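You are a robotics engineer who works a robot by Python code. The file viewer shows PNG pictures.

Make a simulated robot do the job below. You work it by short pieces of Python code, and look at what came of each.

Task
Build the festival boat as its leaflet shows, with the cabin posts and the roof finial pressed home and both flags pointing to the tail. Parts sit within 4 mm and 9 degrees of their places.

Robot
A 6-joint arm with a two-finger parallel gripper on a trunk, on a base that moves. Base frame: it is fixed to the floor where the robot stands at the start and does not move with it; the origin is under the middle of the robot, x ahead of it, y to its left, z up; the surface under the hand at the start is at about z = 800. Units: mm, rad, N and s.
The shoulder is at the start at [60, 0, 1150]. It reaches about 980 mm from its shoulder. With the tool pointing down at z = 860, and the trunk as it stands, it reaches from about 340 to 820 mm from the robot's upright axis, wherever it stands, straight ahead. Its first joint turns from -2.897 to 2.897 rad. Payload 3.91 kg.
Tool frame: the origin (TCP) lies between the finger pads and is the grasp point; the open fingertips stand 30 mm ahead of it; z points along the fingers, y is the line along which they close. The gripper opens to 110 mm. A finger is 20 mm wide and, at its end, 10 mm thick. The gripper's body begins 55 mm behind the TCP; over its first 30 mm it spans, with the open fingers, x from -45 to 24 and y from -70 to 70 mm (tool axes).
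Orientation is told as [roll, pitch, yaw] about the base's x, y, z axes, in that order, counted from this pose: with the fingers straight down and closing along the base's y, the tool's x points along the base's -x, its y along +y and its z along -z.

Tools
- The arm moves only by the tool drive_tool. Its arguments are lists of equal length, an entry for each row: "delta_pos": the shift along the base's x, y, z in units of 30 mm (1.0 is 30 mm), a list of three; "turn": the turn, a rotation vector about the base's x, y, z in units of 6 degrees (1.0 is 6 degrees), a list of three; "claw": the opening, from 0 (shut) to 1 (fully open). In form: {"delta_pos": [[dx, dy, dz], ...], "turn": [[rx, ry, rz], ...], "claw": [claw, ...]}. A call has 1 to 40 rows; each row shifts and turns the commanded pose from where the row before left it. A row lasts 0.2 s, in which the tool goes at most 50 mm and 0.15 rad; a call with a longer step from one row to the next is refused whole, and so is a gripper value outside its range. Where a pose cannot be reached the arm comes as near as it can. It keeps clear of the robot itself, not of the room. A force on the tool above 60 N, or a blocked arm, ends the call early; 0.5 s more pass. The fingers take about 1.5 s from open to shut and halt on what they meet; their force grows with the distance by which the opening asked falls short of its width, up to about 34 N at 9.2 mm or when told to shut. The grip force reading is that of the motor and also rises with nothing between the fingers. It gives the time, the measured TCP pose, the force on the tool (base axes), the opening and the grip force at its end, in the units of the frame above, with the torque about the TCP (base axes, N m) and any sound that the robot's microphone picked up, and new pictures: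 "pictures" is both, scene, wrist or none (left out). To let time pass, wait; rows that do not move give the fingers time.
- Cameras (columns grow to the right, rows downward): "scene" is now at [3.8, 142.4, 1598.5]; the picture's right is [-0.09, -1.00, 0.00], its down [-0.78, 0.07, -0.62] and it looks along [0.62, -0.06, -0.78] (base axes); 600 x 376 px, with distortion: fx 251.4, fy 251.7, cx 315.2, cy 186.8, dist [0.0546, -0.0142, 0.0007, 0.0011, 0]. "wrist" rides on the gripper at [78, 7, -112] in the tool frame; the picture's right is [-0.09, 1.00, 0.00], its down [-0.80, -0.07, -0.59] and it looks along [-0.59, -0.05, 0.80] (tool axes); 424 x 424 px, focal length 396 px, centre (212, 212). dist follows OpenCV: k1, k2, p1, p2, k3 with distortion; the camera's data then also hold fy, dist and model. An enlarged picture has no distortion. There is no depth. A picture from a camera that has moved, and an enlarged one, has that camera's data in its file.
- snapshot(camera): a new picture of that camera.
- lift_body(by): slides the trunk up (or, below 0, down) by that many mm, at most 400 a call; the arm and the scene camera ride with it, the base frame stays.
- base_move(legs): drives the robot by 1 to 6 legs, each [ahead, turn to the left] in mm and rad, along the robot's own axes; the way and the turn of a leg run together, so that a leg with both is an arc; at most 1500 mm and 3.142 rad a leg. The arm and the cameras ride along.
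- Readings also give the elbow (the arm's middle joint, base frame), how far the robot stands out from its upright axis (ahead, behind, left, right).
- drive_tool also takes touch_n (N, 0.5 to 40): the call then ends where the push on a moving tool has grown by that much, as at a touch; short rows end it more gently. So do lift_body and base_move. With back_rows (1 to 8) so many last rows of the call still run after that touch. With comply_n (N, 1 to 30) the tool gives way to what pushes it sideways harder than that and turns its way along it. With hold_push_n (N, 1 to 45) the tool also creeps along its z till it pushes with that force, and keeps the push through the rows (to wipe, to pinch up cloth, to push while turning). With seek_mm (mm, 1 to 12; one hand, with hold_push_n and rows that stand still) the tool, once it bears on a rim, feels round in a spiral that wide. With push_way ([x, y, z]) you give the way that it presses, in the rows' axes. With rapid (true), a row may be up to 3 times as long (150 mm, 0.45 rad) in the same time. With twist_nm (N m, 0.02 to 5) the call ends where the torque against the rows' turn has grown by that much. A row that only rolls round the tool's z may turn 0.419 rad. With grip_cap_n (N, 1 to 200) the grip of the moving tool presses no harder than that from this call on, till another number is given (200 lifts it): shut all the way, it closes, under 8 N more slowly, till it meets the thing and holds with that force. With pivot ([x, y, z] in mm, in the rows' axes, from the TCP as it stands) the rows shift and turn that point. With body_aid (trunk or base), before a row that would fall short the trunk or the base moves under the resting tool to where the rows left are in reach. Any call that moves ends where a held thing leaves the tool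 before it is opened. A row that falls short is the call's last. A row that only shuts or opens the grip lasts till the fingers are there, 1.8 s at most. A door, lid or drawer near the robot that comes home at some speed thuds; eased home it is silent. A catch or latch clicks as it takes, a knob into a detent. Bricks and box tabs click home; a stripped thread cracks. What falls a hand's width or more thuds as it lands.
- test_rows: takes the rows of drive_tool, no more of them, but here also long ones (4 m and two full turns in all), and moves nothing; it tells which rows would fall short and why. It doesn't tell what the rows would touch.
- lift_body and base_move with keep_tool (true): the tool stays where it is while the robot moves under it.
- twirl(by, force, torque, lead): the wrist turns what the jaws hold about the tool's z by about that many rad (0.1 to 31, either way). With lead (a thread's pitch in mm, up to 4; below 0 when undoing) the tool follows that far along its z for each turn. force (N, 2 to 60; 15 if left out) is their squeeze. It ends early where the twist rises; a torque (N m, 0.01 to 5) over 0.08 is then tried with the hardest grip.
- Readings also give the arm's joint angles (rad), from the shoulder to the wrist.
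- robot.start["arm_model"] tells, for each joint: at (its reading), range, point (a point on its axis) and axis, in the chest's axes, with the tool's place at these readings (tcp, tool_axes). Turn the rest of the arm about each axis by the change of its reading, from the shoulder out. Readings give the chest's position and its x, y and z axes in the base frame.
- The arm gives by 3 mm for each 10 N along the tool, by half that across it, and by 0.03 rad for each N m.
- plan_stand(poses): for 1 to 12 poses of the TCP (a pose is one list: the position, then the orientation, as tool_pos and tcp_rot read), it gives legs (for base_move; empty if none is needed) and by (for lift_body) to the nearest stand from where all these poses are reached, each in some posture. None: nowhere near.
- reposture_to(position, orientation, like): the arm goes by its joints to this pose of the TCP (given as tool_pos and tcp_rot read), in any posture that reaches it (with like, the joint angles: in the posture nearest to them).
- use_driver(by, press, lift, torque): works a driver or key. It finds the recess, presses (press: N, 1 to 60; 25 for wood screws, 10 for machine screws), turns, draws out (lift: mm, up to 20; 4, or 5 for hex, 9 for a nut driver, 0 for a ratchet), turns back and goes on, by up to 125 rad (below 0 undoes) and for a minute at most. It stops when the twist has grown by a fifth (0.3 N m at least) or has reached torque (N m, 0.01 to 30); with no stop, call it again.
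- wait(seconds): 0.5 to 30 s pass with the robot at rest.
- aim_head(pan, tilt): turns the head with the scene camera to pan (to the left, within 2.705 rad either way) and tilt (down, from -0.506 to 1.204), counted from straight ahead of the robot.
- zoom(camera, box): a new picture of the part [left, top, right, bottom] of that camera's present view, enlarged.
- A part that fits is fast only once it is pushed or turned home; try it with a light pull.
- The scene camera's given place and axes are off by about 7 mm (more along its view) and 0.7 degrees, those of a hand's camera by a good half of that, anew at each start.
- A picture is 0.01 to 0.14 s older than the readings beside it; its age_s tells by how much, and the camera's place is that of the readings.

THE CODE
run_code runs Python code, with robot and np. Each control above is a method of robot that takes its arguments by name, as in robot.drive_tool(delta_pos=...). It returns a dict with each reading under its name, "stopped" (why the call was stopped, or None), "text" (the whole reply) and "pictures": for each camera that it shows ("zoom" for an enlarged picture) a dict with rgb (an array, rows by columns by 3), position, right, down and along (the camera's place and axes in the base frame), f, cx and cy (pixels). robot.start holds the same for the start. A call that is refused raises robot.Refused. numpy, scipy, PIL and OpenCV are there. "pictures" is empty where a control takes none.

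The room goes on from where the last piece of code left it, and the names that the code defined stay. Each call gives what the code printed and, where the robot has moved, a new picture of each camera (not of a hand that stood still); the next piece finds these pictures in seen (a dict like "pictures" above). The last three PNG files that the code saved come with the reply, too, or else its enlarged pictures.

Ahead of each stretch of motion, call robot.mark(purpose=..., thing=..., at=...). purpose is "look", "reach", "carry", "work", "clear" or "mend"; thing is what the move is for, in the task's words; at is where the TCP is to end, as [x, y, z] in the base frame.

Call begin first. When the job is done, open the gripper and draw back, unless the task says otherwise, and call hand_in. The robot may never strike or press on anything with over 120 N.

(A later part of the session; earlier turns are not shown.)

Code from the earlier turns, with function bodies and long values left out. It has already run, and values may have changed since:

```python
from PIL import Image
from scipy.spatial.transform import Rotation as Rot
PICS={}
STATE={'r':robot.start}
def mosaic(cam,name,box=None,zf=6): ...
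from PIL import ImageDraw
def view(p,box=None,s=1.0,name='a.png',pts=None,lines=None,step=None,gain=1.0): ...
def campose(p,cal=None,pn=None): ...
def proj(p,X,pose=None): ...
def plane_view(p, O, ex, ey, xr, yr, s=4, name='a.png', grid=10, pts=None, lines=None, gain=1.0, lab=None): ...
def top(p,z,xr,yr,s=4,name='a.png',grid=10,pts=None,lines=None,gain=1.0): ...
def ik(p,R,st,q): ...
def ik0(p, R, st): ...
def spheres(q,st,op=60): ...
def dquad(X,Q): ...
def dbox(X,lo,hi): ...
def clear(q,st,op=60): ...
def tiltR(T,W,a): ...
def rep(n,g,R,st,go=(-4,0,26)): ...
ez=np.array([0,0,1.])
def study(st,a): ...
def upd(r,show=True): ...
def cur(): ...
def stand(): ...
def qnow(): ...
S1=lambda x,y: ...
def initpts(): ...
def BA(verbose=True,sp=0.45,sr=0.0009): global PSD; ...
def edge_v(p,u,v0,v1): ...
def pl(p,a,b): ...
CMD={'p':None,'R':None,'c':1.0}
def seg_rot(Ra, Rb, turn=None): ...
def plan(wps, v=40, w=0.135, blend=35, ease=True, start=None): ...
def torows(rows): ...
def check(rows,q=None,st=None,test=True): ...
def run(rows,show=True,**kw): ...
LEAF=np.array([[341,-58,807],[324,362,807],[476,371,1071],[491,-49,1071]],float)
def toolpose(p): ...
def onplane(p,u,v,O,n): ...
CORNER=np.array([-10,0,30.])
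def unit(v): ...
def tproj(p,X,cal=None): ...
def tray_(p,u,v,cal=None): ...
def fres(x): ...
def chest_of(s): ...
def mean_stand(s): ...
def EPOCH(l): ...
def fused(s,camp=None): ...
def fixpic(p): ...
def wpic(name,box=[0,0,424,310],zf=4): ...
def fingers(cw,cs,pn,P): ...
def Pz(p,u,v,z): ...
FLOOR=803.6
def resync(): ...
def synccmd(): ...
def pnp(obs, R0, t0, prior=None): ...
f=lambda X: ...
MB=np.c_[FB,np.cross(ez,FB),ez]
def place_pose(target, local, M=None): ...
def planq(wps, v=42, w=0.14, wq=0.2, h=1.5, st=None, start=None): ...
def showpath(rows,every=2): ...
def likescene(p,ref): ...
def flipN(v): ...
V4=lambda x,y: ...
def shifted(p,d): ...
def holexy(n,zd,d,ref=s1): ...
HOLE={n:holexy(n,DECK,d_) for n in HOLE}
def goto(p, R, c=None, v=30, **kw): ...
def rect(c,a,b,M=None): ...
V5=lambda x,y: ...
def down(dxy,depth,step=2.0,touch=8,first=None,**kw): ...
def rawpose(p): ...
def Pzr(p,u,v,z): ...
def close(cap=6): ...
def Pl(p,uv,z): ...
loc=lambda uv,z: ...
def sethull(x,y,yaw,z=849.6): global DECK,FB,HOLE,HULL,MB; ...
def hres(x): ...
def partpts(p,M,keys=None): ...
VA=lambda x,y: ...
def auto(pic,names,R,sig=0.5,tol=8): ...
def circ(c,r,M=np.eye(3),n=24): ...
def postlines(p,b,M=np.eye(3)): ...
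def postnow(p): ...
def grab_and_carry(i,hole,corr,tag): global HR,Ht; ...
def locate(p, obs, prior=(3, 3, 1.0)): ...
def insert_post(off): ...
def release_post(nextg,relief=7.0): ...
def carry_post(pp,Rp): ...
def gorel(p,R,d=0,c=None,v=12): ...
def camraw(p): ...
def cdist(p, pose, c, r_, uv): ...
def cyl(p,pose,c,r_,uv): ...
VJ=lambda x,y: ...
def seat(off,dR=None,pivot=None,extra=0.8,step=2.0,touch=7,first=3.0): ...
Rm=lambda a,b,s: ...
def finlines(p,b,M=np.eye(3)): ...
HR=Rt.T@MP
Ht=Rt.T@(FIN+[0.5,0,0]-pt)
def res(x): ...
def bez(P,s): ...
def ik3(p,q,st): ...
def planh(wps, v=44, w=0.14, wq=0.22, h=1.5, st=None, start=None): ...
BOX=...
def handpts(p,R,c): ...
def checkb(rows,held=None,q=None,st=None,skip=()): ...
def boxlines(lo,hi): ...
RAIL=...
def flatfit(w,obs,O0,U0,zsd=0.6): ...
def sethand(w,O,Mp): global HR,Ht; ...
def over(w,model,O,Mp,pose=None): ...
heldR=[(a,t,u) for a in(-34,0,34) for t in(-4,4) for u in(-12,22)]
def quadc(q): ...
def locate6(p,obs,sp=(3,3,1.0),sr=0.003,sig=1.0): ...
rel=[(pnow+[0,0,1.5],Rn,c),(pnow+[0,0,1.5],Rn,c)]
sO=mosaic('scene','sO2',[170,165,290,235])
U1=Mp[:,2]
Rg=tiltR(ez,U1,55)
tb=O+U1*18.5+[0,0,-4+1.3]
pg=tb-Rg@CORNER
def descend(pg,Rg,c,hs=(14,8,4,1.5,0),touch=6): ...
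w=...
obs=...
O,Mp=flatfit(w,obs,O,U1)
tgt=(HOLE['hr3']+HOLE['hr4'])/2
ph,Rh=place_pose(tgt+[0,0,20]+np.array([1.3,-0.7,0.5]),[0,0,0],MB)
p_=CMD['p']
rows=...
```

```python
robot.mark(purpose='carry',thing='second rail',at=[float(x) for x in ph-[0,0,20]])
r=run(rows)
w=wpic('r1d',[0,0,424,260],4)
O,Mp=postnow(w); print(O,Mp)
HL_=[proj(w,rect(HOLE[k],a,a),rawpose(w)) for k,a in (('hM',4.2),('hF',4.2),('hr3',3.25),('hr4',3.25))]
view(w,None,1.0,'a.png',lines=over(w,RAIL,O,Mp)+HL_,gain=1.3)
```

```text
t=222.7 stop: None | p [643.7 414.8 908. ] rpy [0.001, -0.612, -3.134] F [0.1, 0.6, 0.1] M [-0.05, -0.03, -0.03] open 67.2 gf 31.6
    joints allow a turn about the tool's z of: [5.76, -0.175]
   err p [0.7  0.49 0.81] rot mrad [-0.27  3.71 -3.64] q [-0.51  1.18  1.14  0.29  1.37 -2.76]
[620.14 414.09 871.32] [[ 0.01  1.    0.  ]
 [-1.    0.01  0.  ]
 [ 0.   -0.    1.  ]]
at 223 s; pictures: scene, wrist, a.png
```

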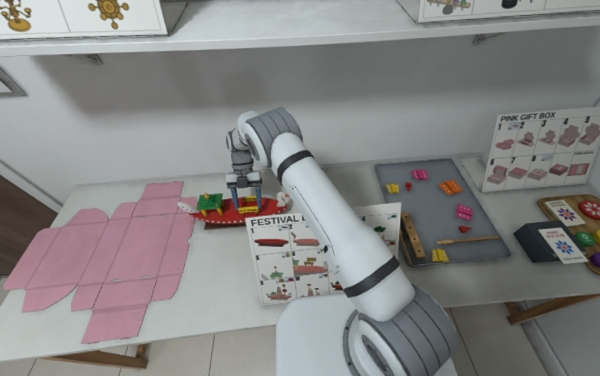

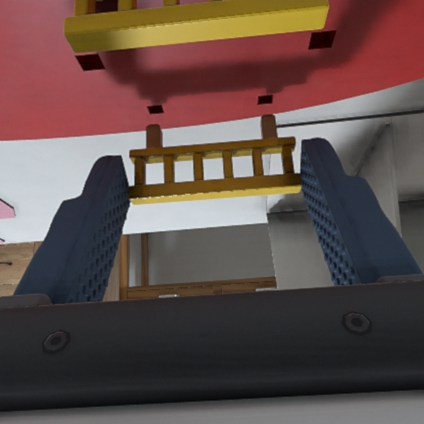

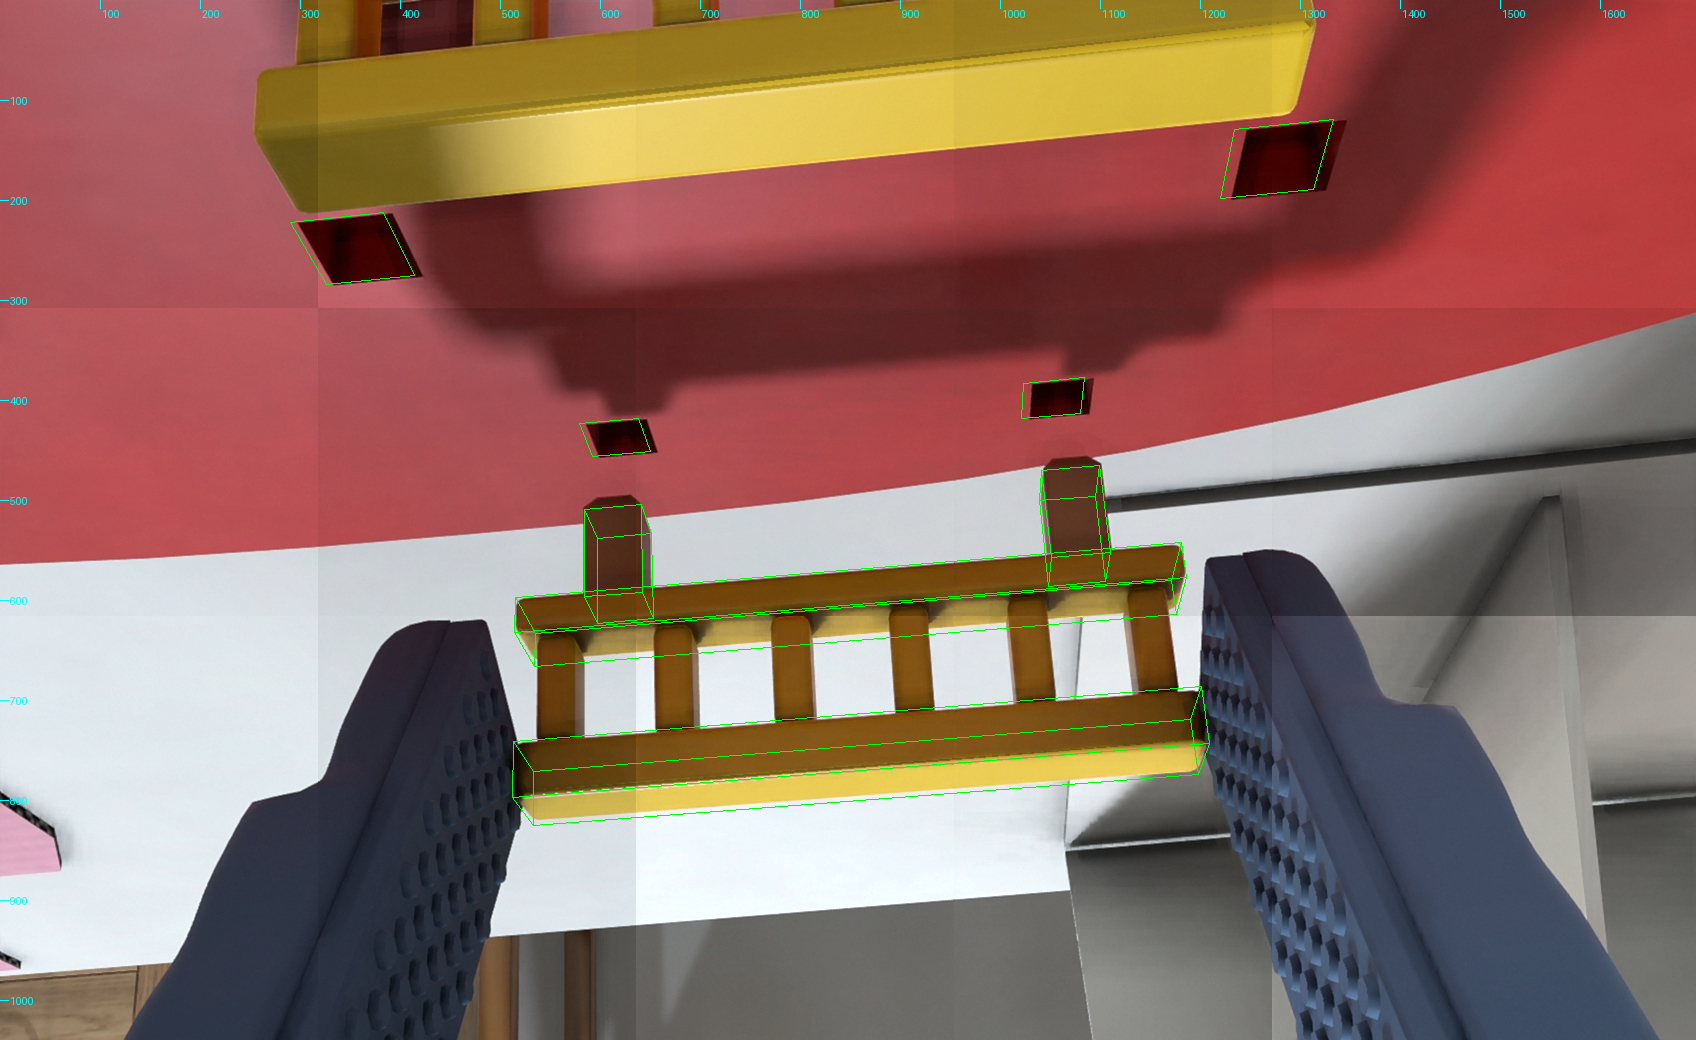

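```python
print('fin foot',Pzr(w,1550,495,804),Pzr(w,1083,620,804))
obs=[(HOLE['hM'],quadc([(298,223),(392,213),(423,276),(333,284)])),(HOLE['hF'],quadc([(1246,129),(1346,120),(1326,190),(1232,198)])),(HOLE['hr3'],quadc([(584,423),(646,418),(657,452),(598,457)])),(HOLE['hr4'],quadc([(1031,384),(1093,378),(1090,414),(1030,418)]))]
(pt,Rt),cp=locate6(w,obs,(3,3,1.0))
O=pt+Rt@Ht; Mp=Rt@HR
e=np.array([O+Mp@[a,0,-12]-HOLE[k] for a,k in((24,'hr4'),(-24,'hr3'))]); print(e,Rot.from_matrix(MB@Mp.T).as_rotvec())
off=-e.mean(0)-[0,0,12]
if np.abs(off[:2]).max()<2 and np.abs(e[0]-e[1])[:2].max()<0.5:
    r=seat(off,extra=1.5,step=2.2,touch=7)
    w=wpic('r1e',[60,40,360,230],5); O,Mp=postnow(w); print(O)
    view(w,None,1.0,'a.png',lines=over(w,RAIL,O,Mp),gain=1.3)
```

```text
fin foot [508.72 290.01 804.  ] [473.42 371.61 804.  ]
locate6 [-0.38  0.86 -0.47 -0.18  1.18  1.23] res [-0.2 -0.3 -0.5 -0.   0.4  0.4  0.4  0.1] sd [0.2  0.15 0.14 2.   2.32 2.11]
[[0.83 0.25 9.29]
 [0.93 0.25 9.27]] [ 0. -0.  0.]
t=224.9 stop: None | p [642.7 414.4 886.8] rpy [-0.002, -0.612, -3.133] F [-0.8, -0.1, 3.5] M [0.11, 0.12, 0.02] open 67.2 gf 32.2
    joints allow a turn about the tool's z of: [5.76, -0.175]
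   err p [0.58 0.34 2.39] rot mrad [ 2.19  3.73 -4.36] q [-0.51  1.22  1.12  0.3   1.35 -2.77]
   moved [ -1.09  -0.33 -21.63] wanted [ -0.88  -0.25 -21.28]
[619.11 413.93 849.82]
at 225 s; pictures: scene, wrist, a.png
```

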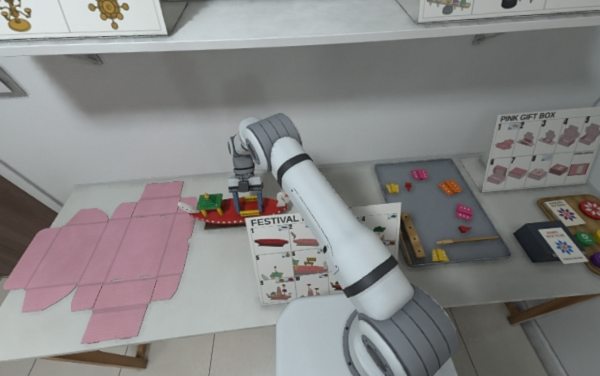

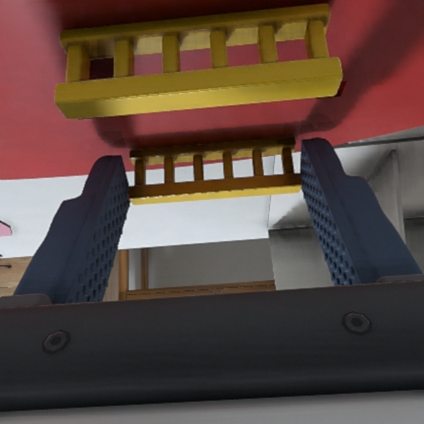

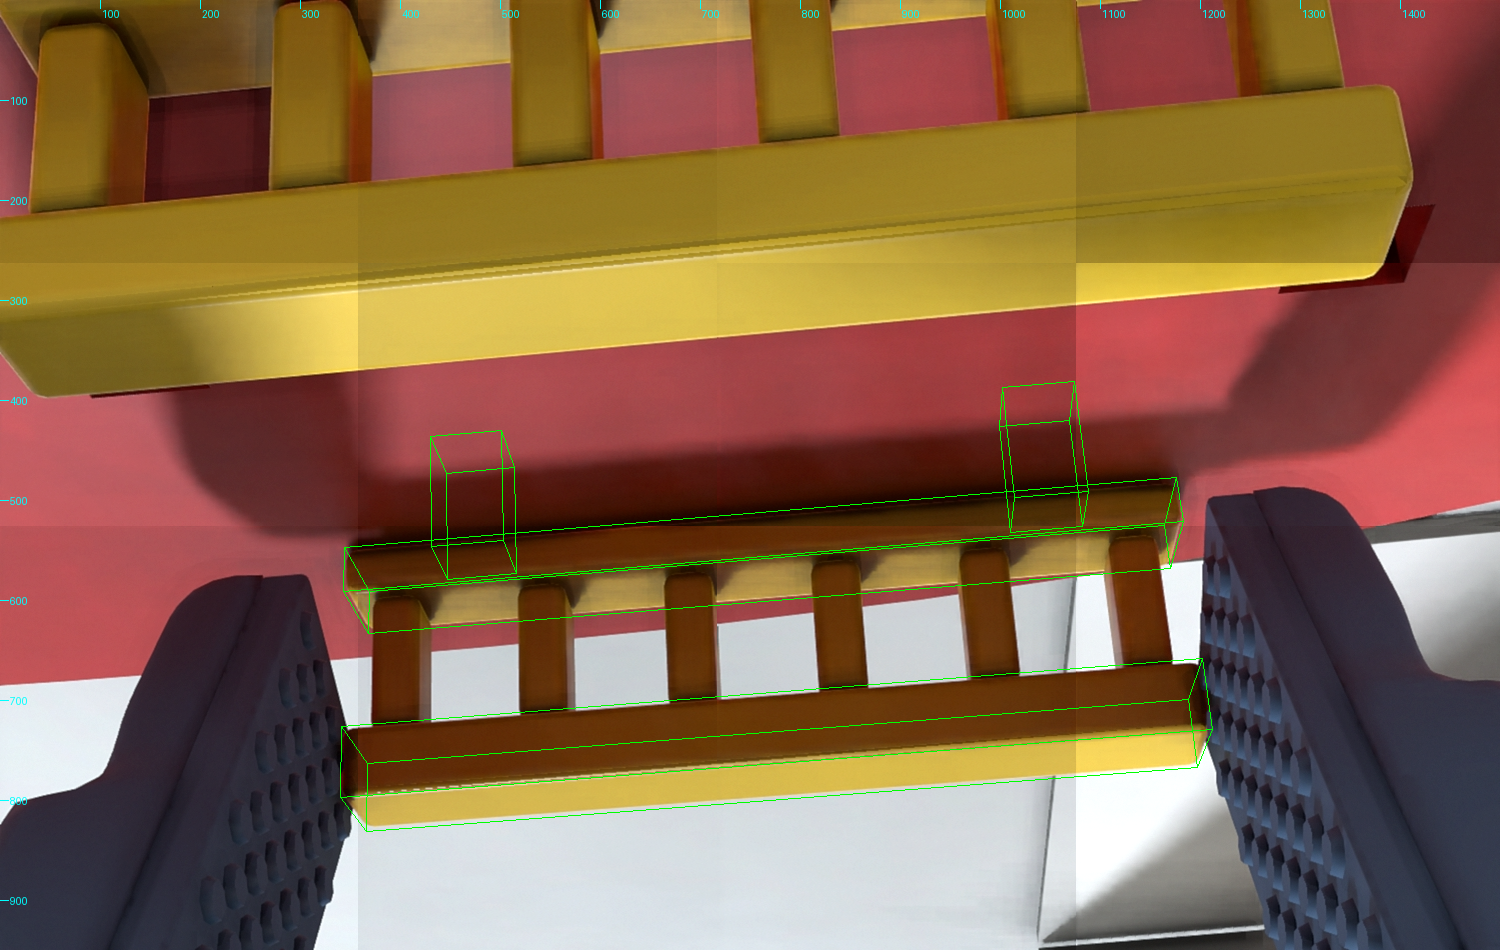

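```python
BOX['railN']=([614,380,849],[624,450,872]); BOX['fin']=([400,284,803],[512,296,1000])
view(PICS['L1'],None,1.6,'a.png')
view(PICS['wV'],None,1.0,'b.png',gain=1.3)
view(PICS['wQ'],None,1.0,'c.png',gain=1.3)
```

```text
at 225 s; pictures: a.png, b.png, c.png
```

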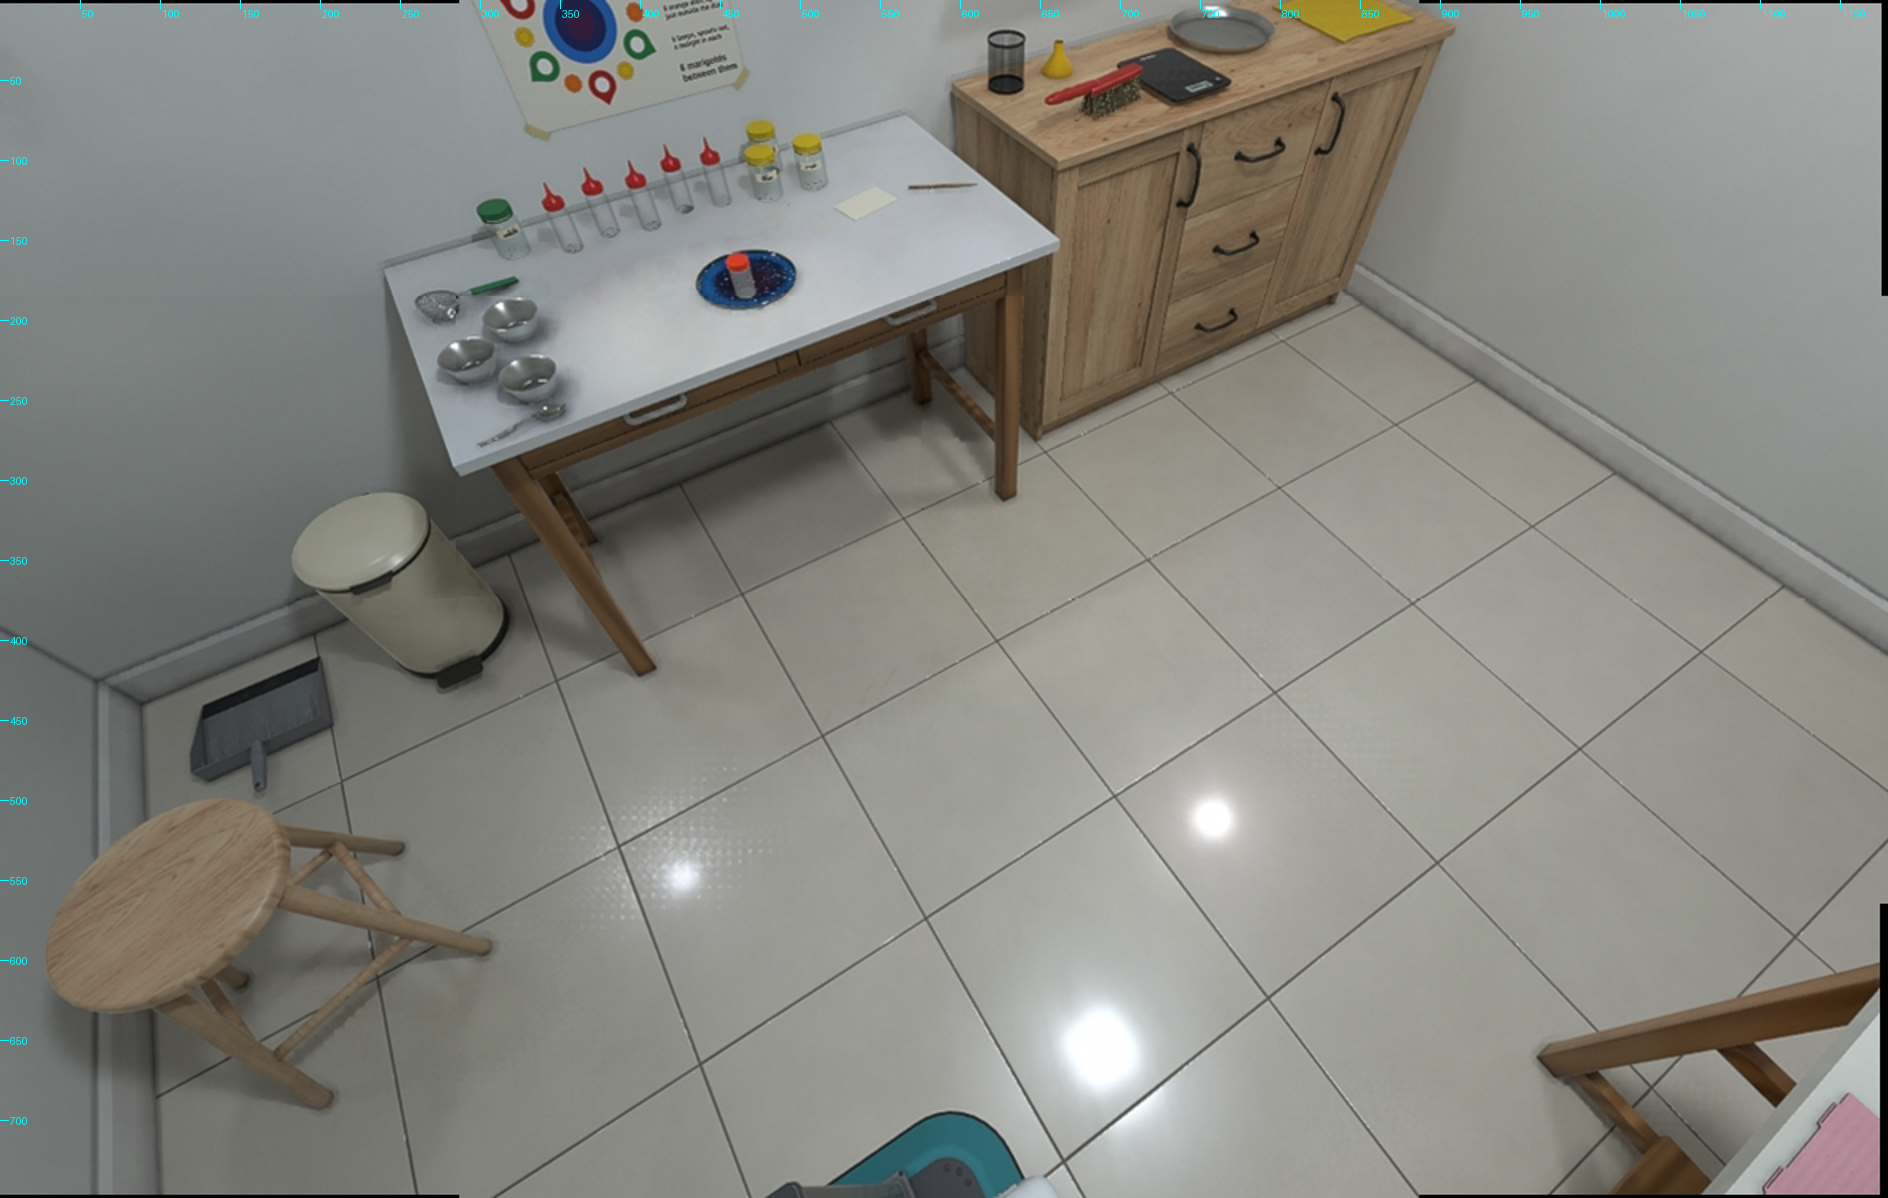

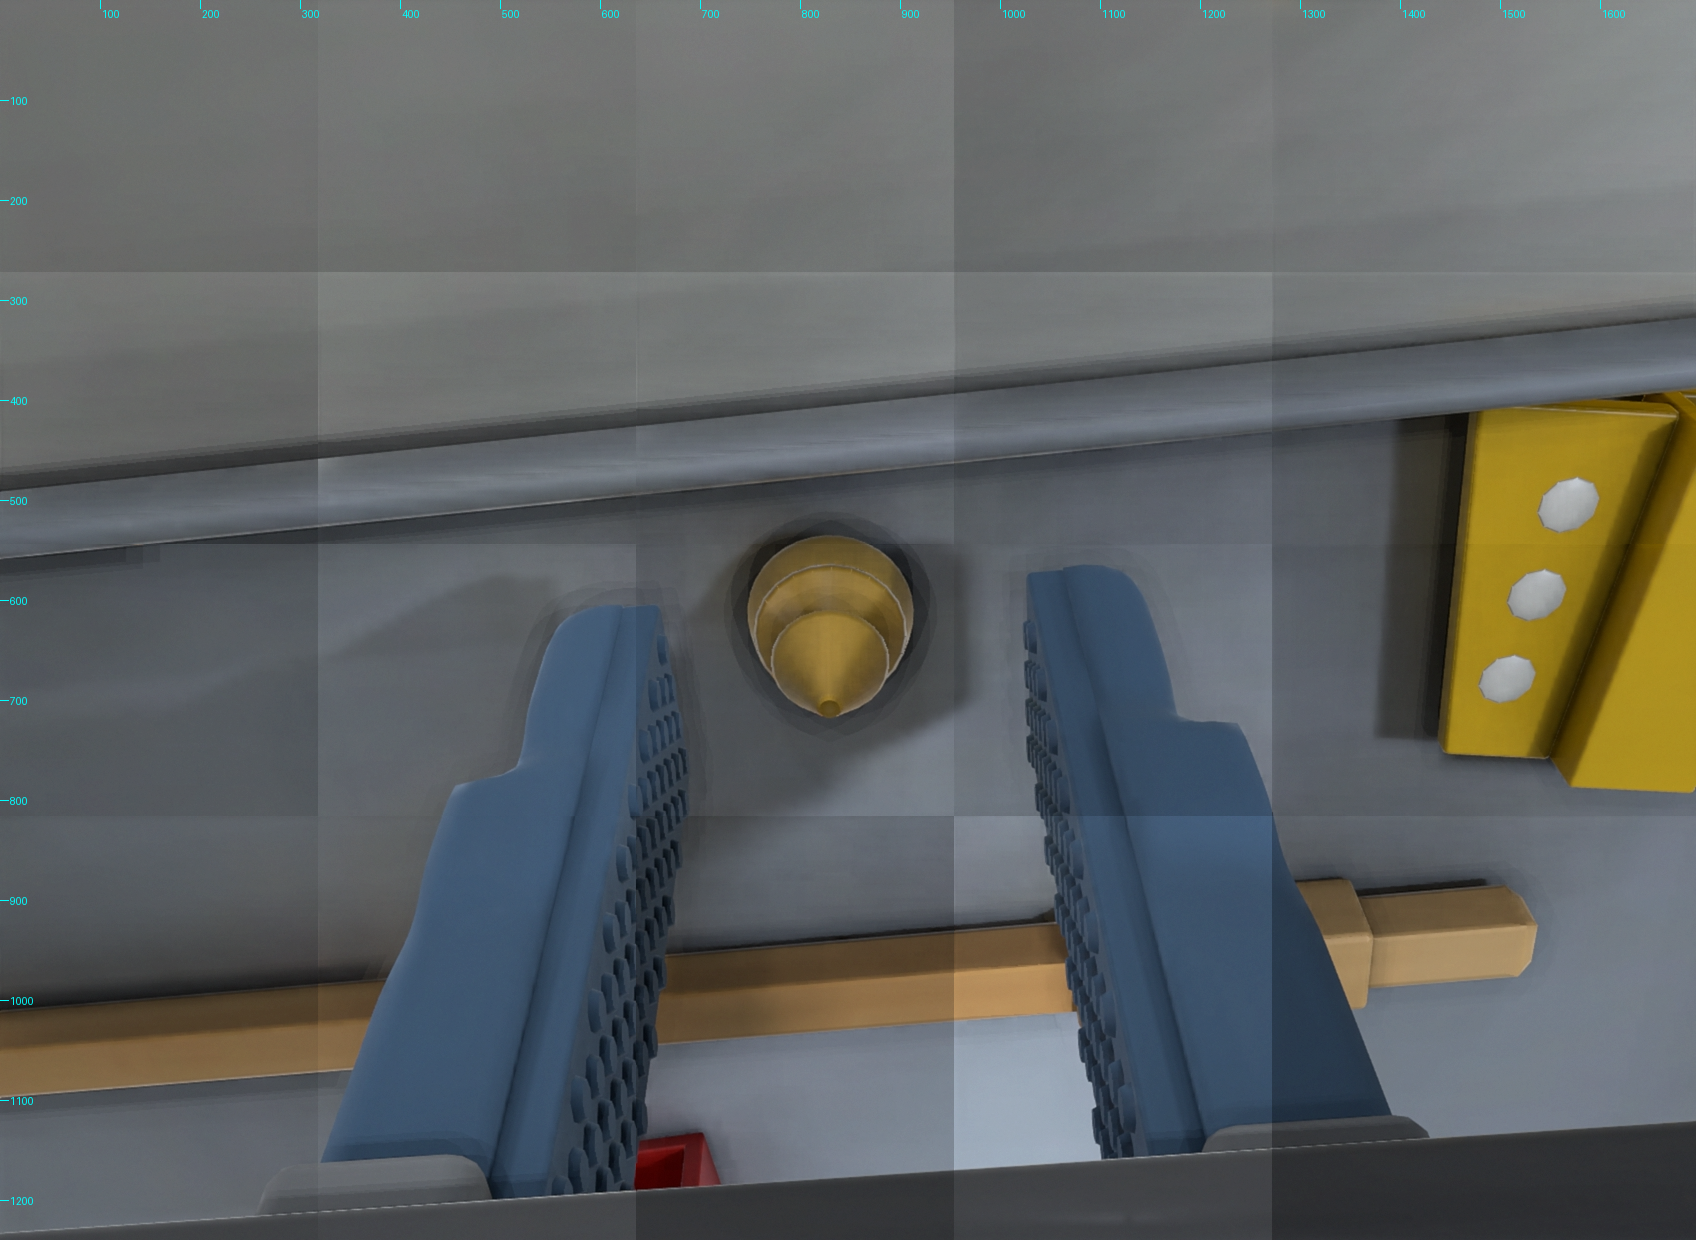

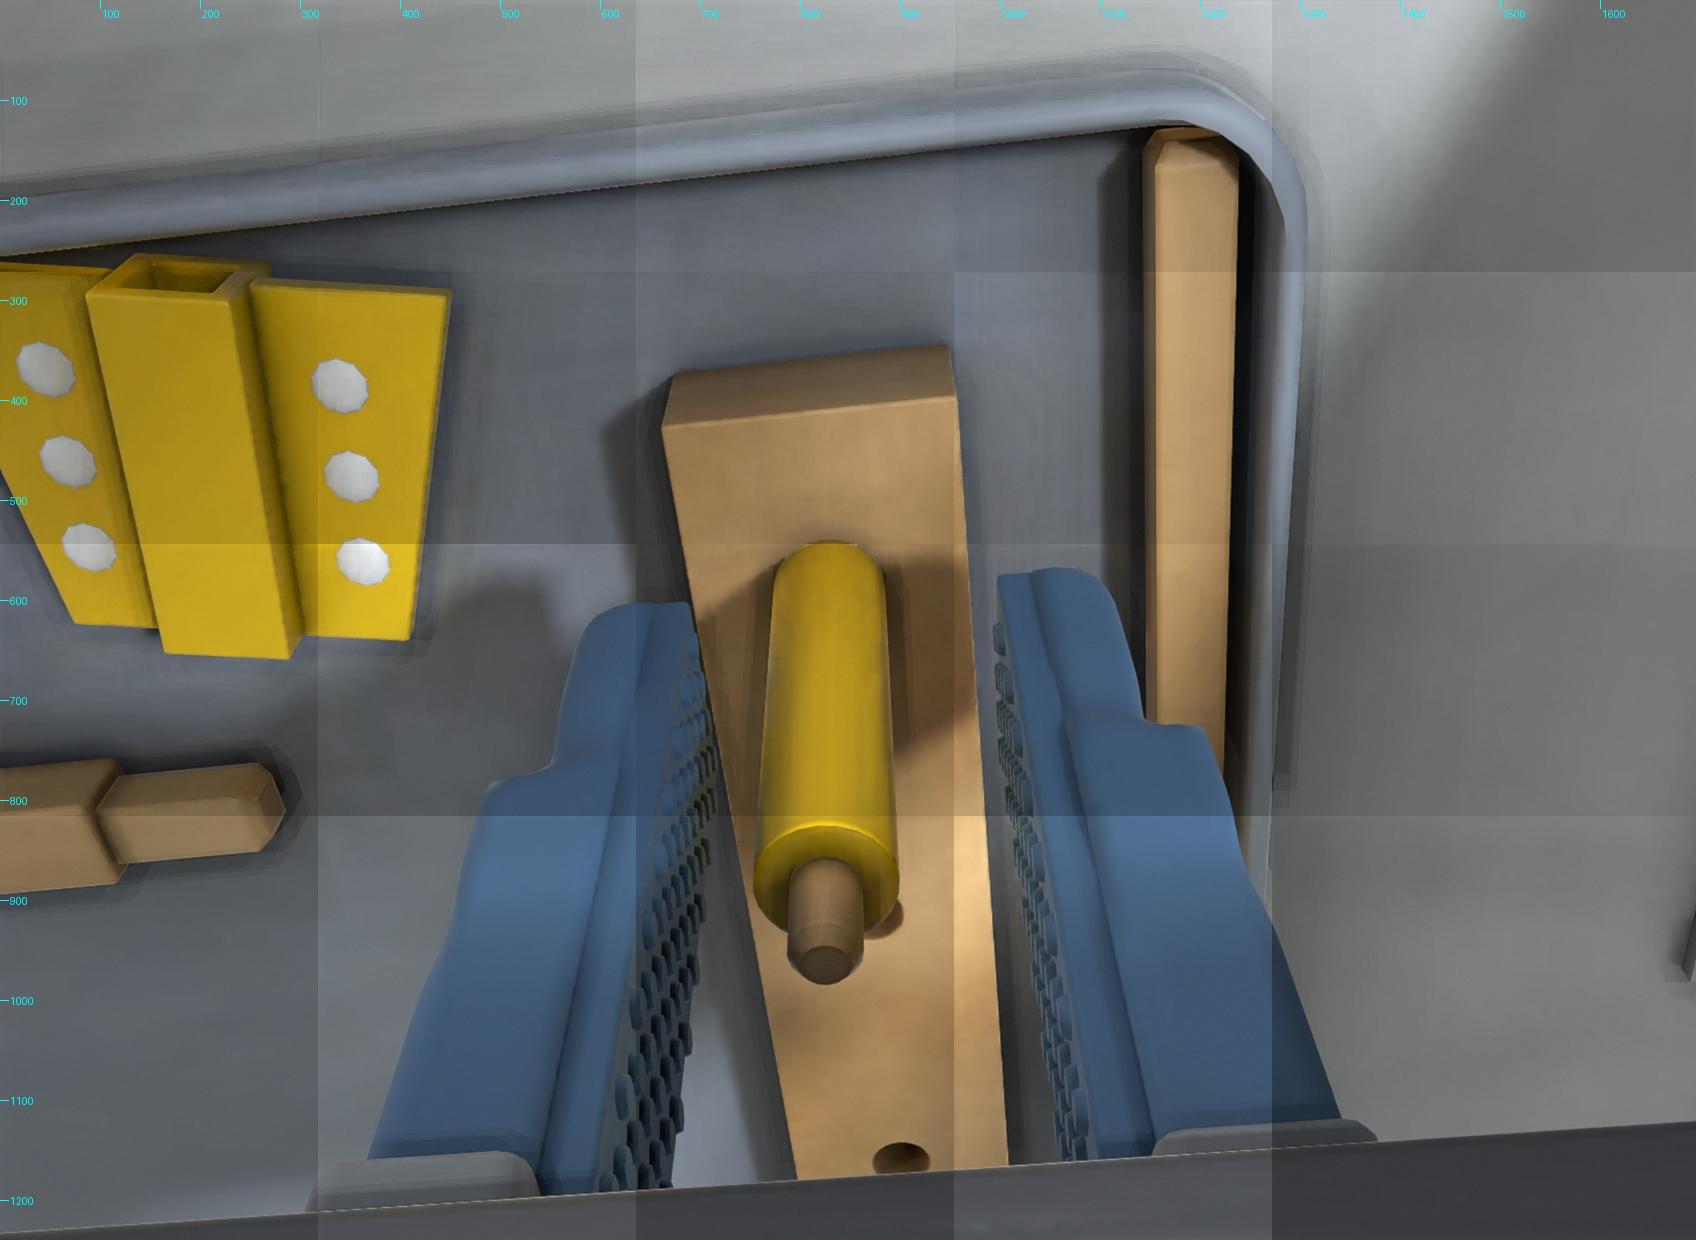

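```python
exl=unit(LEAF[0]-LEAF[1]); eyl=unit(LEAF[2]-LEAF[1])
plane_view(PICS['s0'],LEAF[1],exl,eyl,(-5,430),(-5,315),4.4,'a.png',grid=0,gain=1.15)
ims=[]
for k in ('wQ','wO','wN','wH'):
    top(PICS[k],813,(395,625),(-165,-95),8,'t.png',grid=10,gain=1.3); ims.append(Image.open('t.png').copy())
W_=sum(i.width for i in ims); im=Image.new('RGB',(W_,ims[0].height)); x=0
for i in ims: im.paste(i,(x,0)); x+=i.width
im.resize((int(W_*0.85),int(im.height*0.85))).save('b.png')
import os; os.remove('t.png')
```

```text
at 225 s; pictures: a.png, b.png
```

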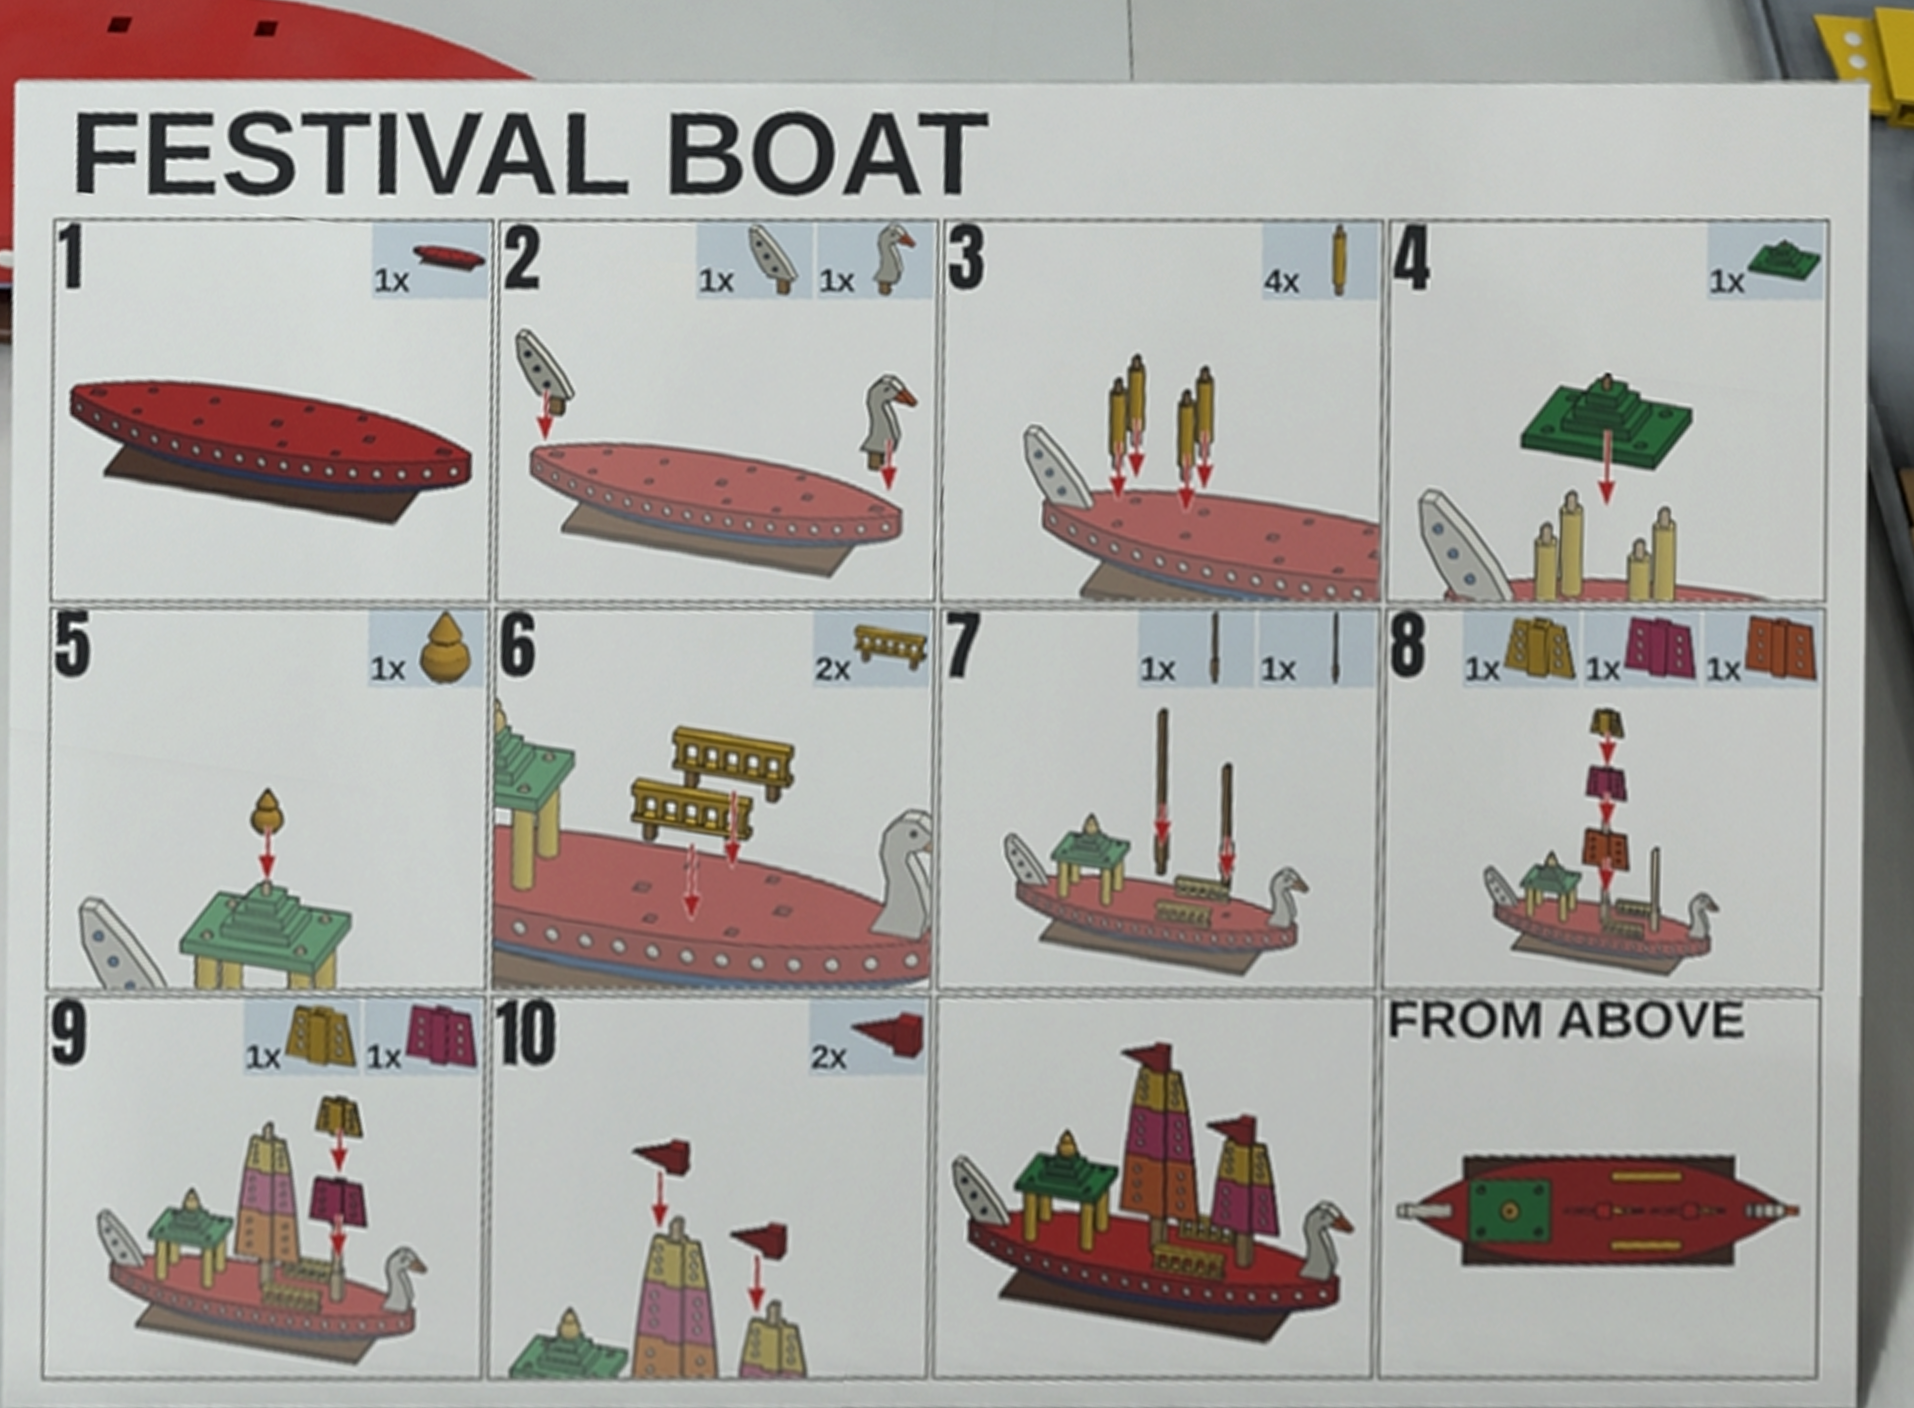

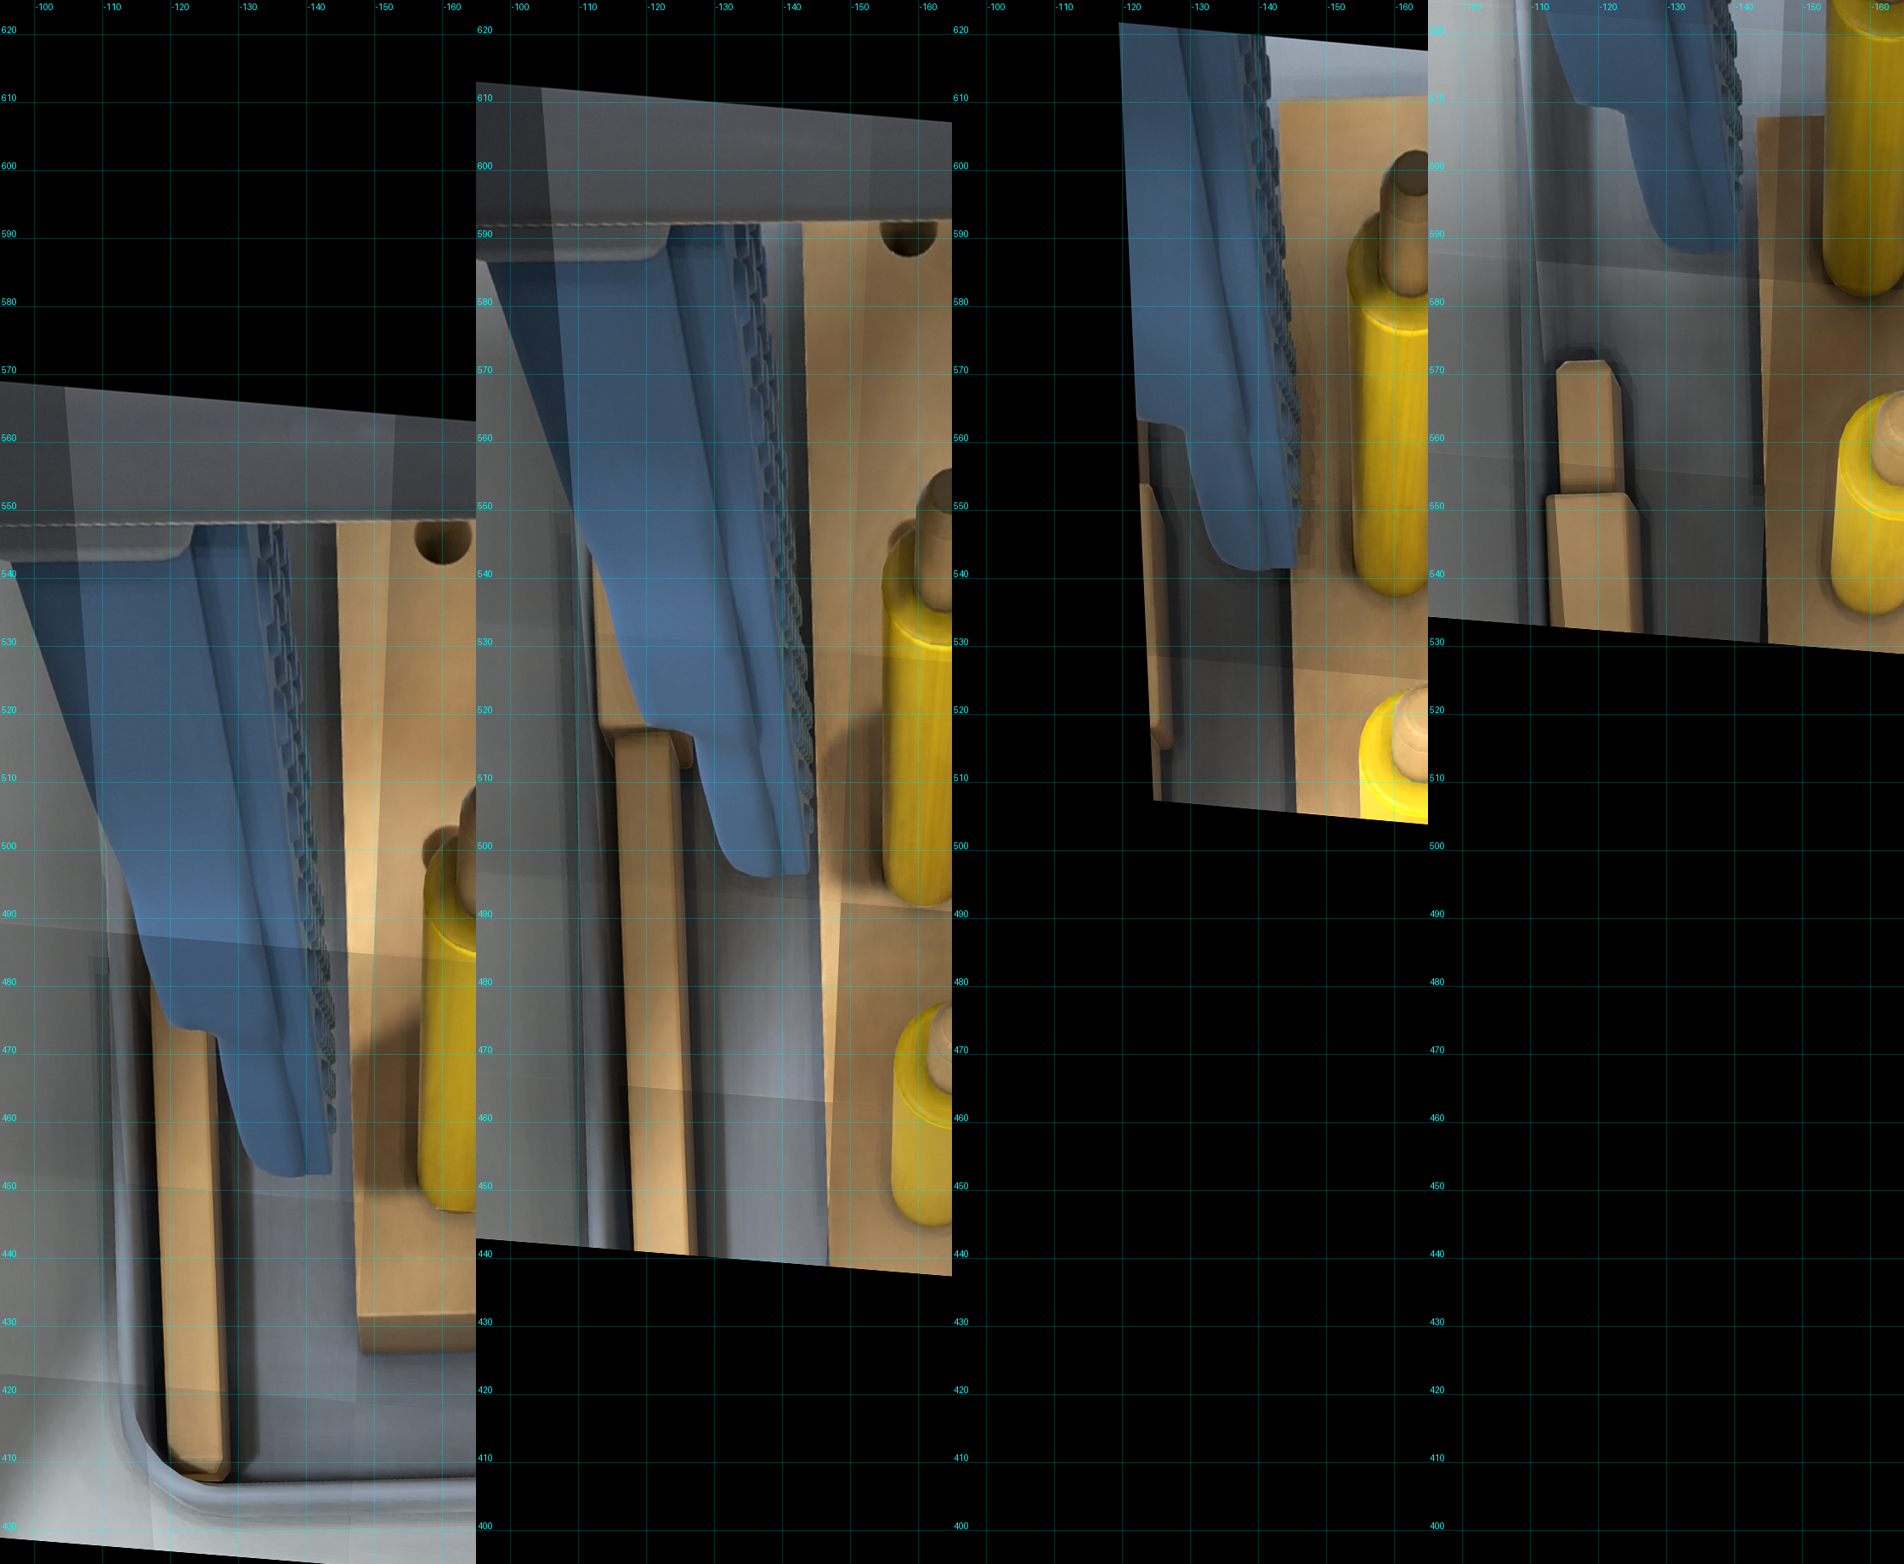

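```python
def strip(keys,z,xr,yr,s,name,gain=1.4):
    ims=[]
    for k in keys:
        top(PICS[k],z,xr,yr,s,'t.png',grid=5,gain=gain); i=Image.open('t.png').copy(); ImageDraw.Draw(i).text((30,20),k+str(campose(PICS[k])[0].round()),fill=(255,255,0)); ims.append(i)
    os.remove('t.png'); im=Image.new('RGB',(sum(i.width for i in ims),ims[0].height)); x=0
    for i in ims: im.paste(i,(x,0)); x+=i.width
    im.save(name)
strip(['wQ','wG','w1','s0'],814,(398,450),(-135,-100),14,'a.png')
strip(['wH','wG','w1','w2'],814,(535,600),(-132,-97),14,'b.png')
```

```text
at 225 s; pictures: a.png, b.png
```

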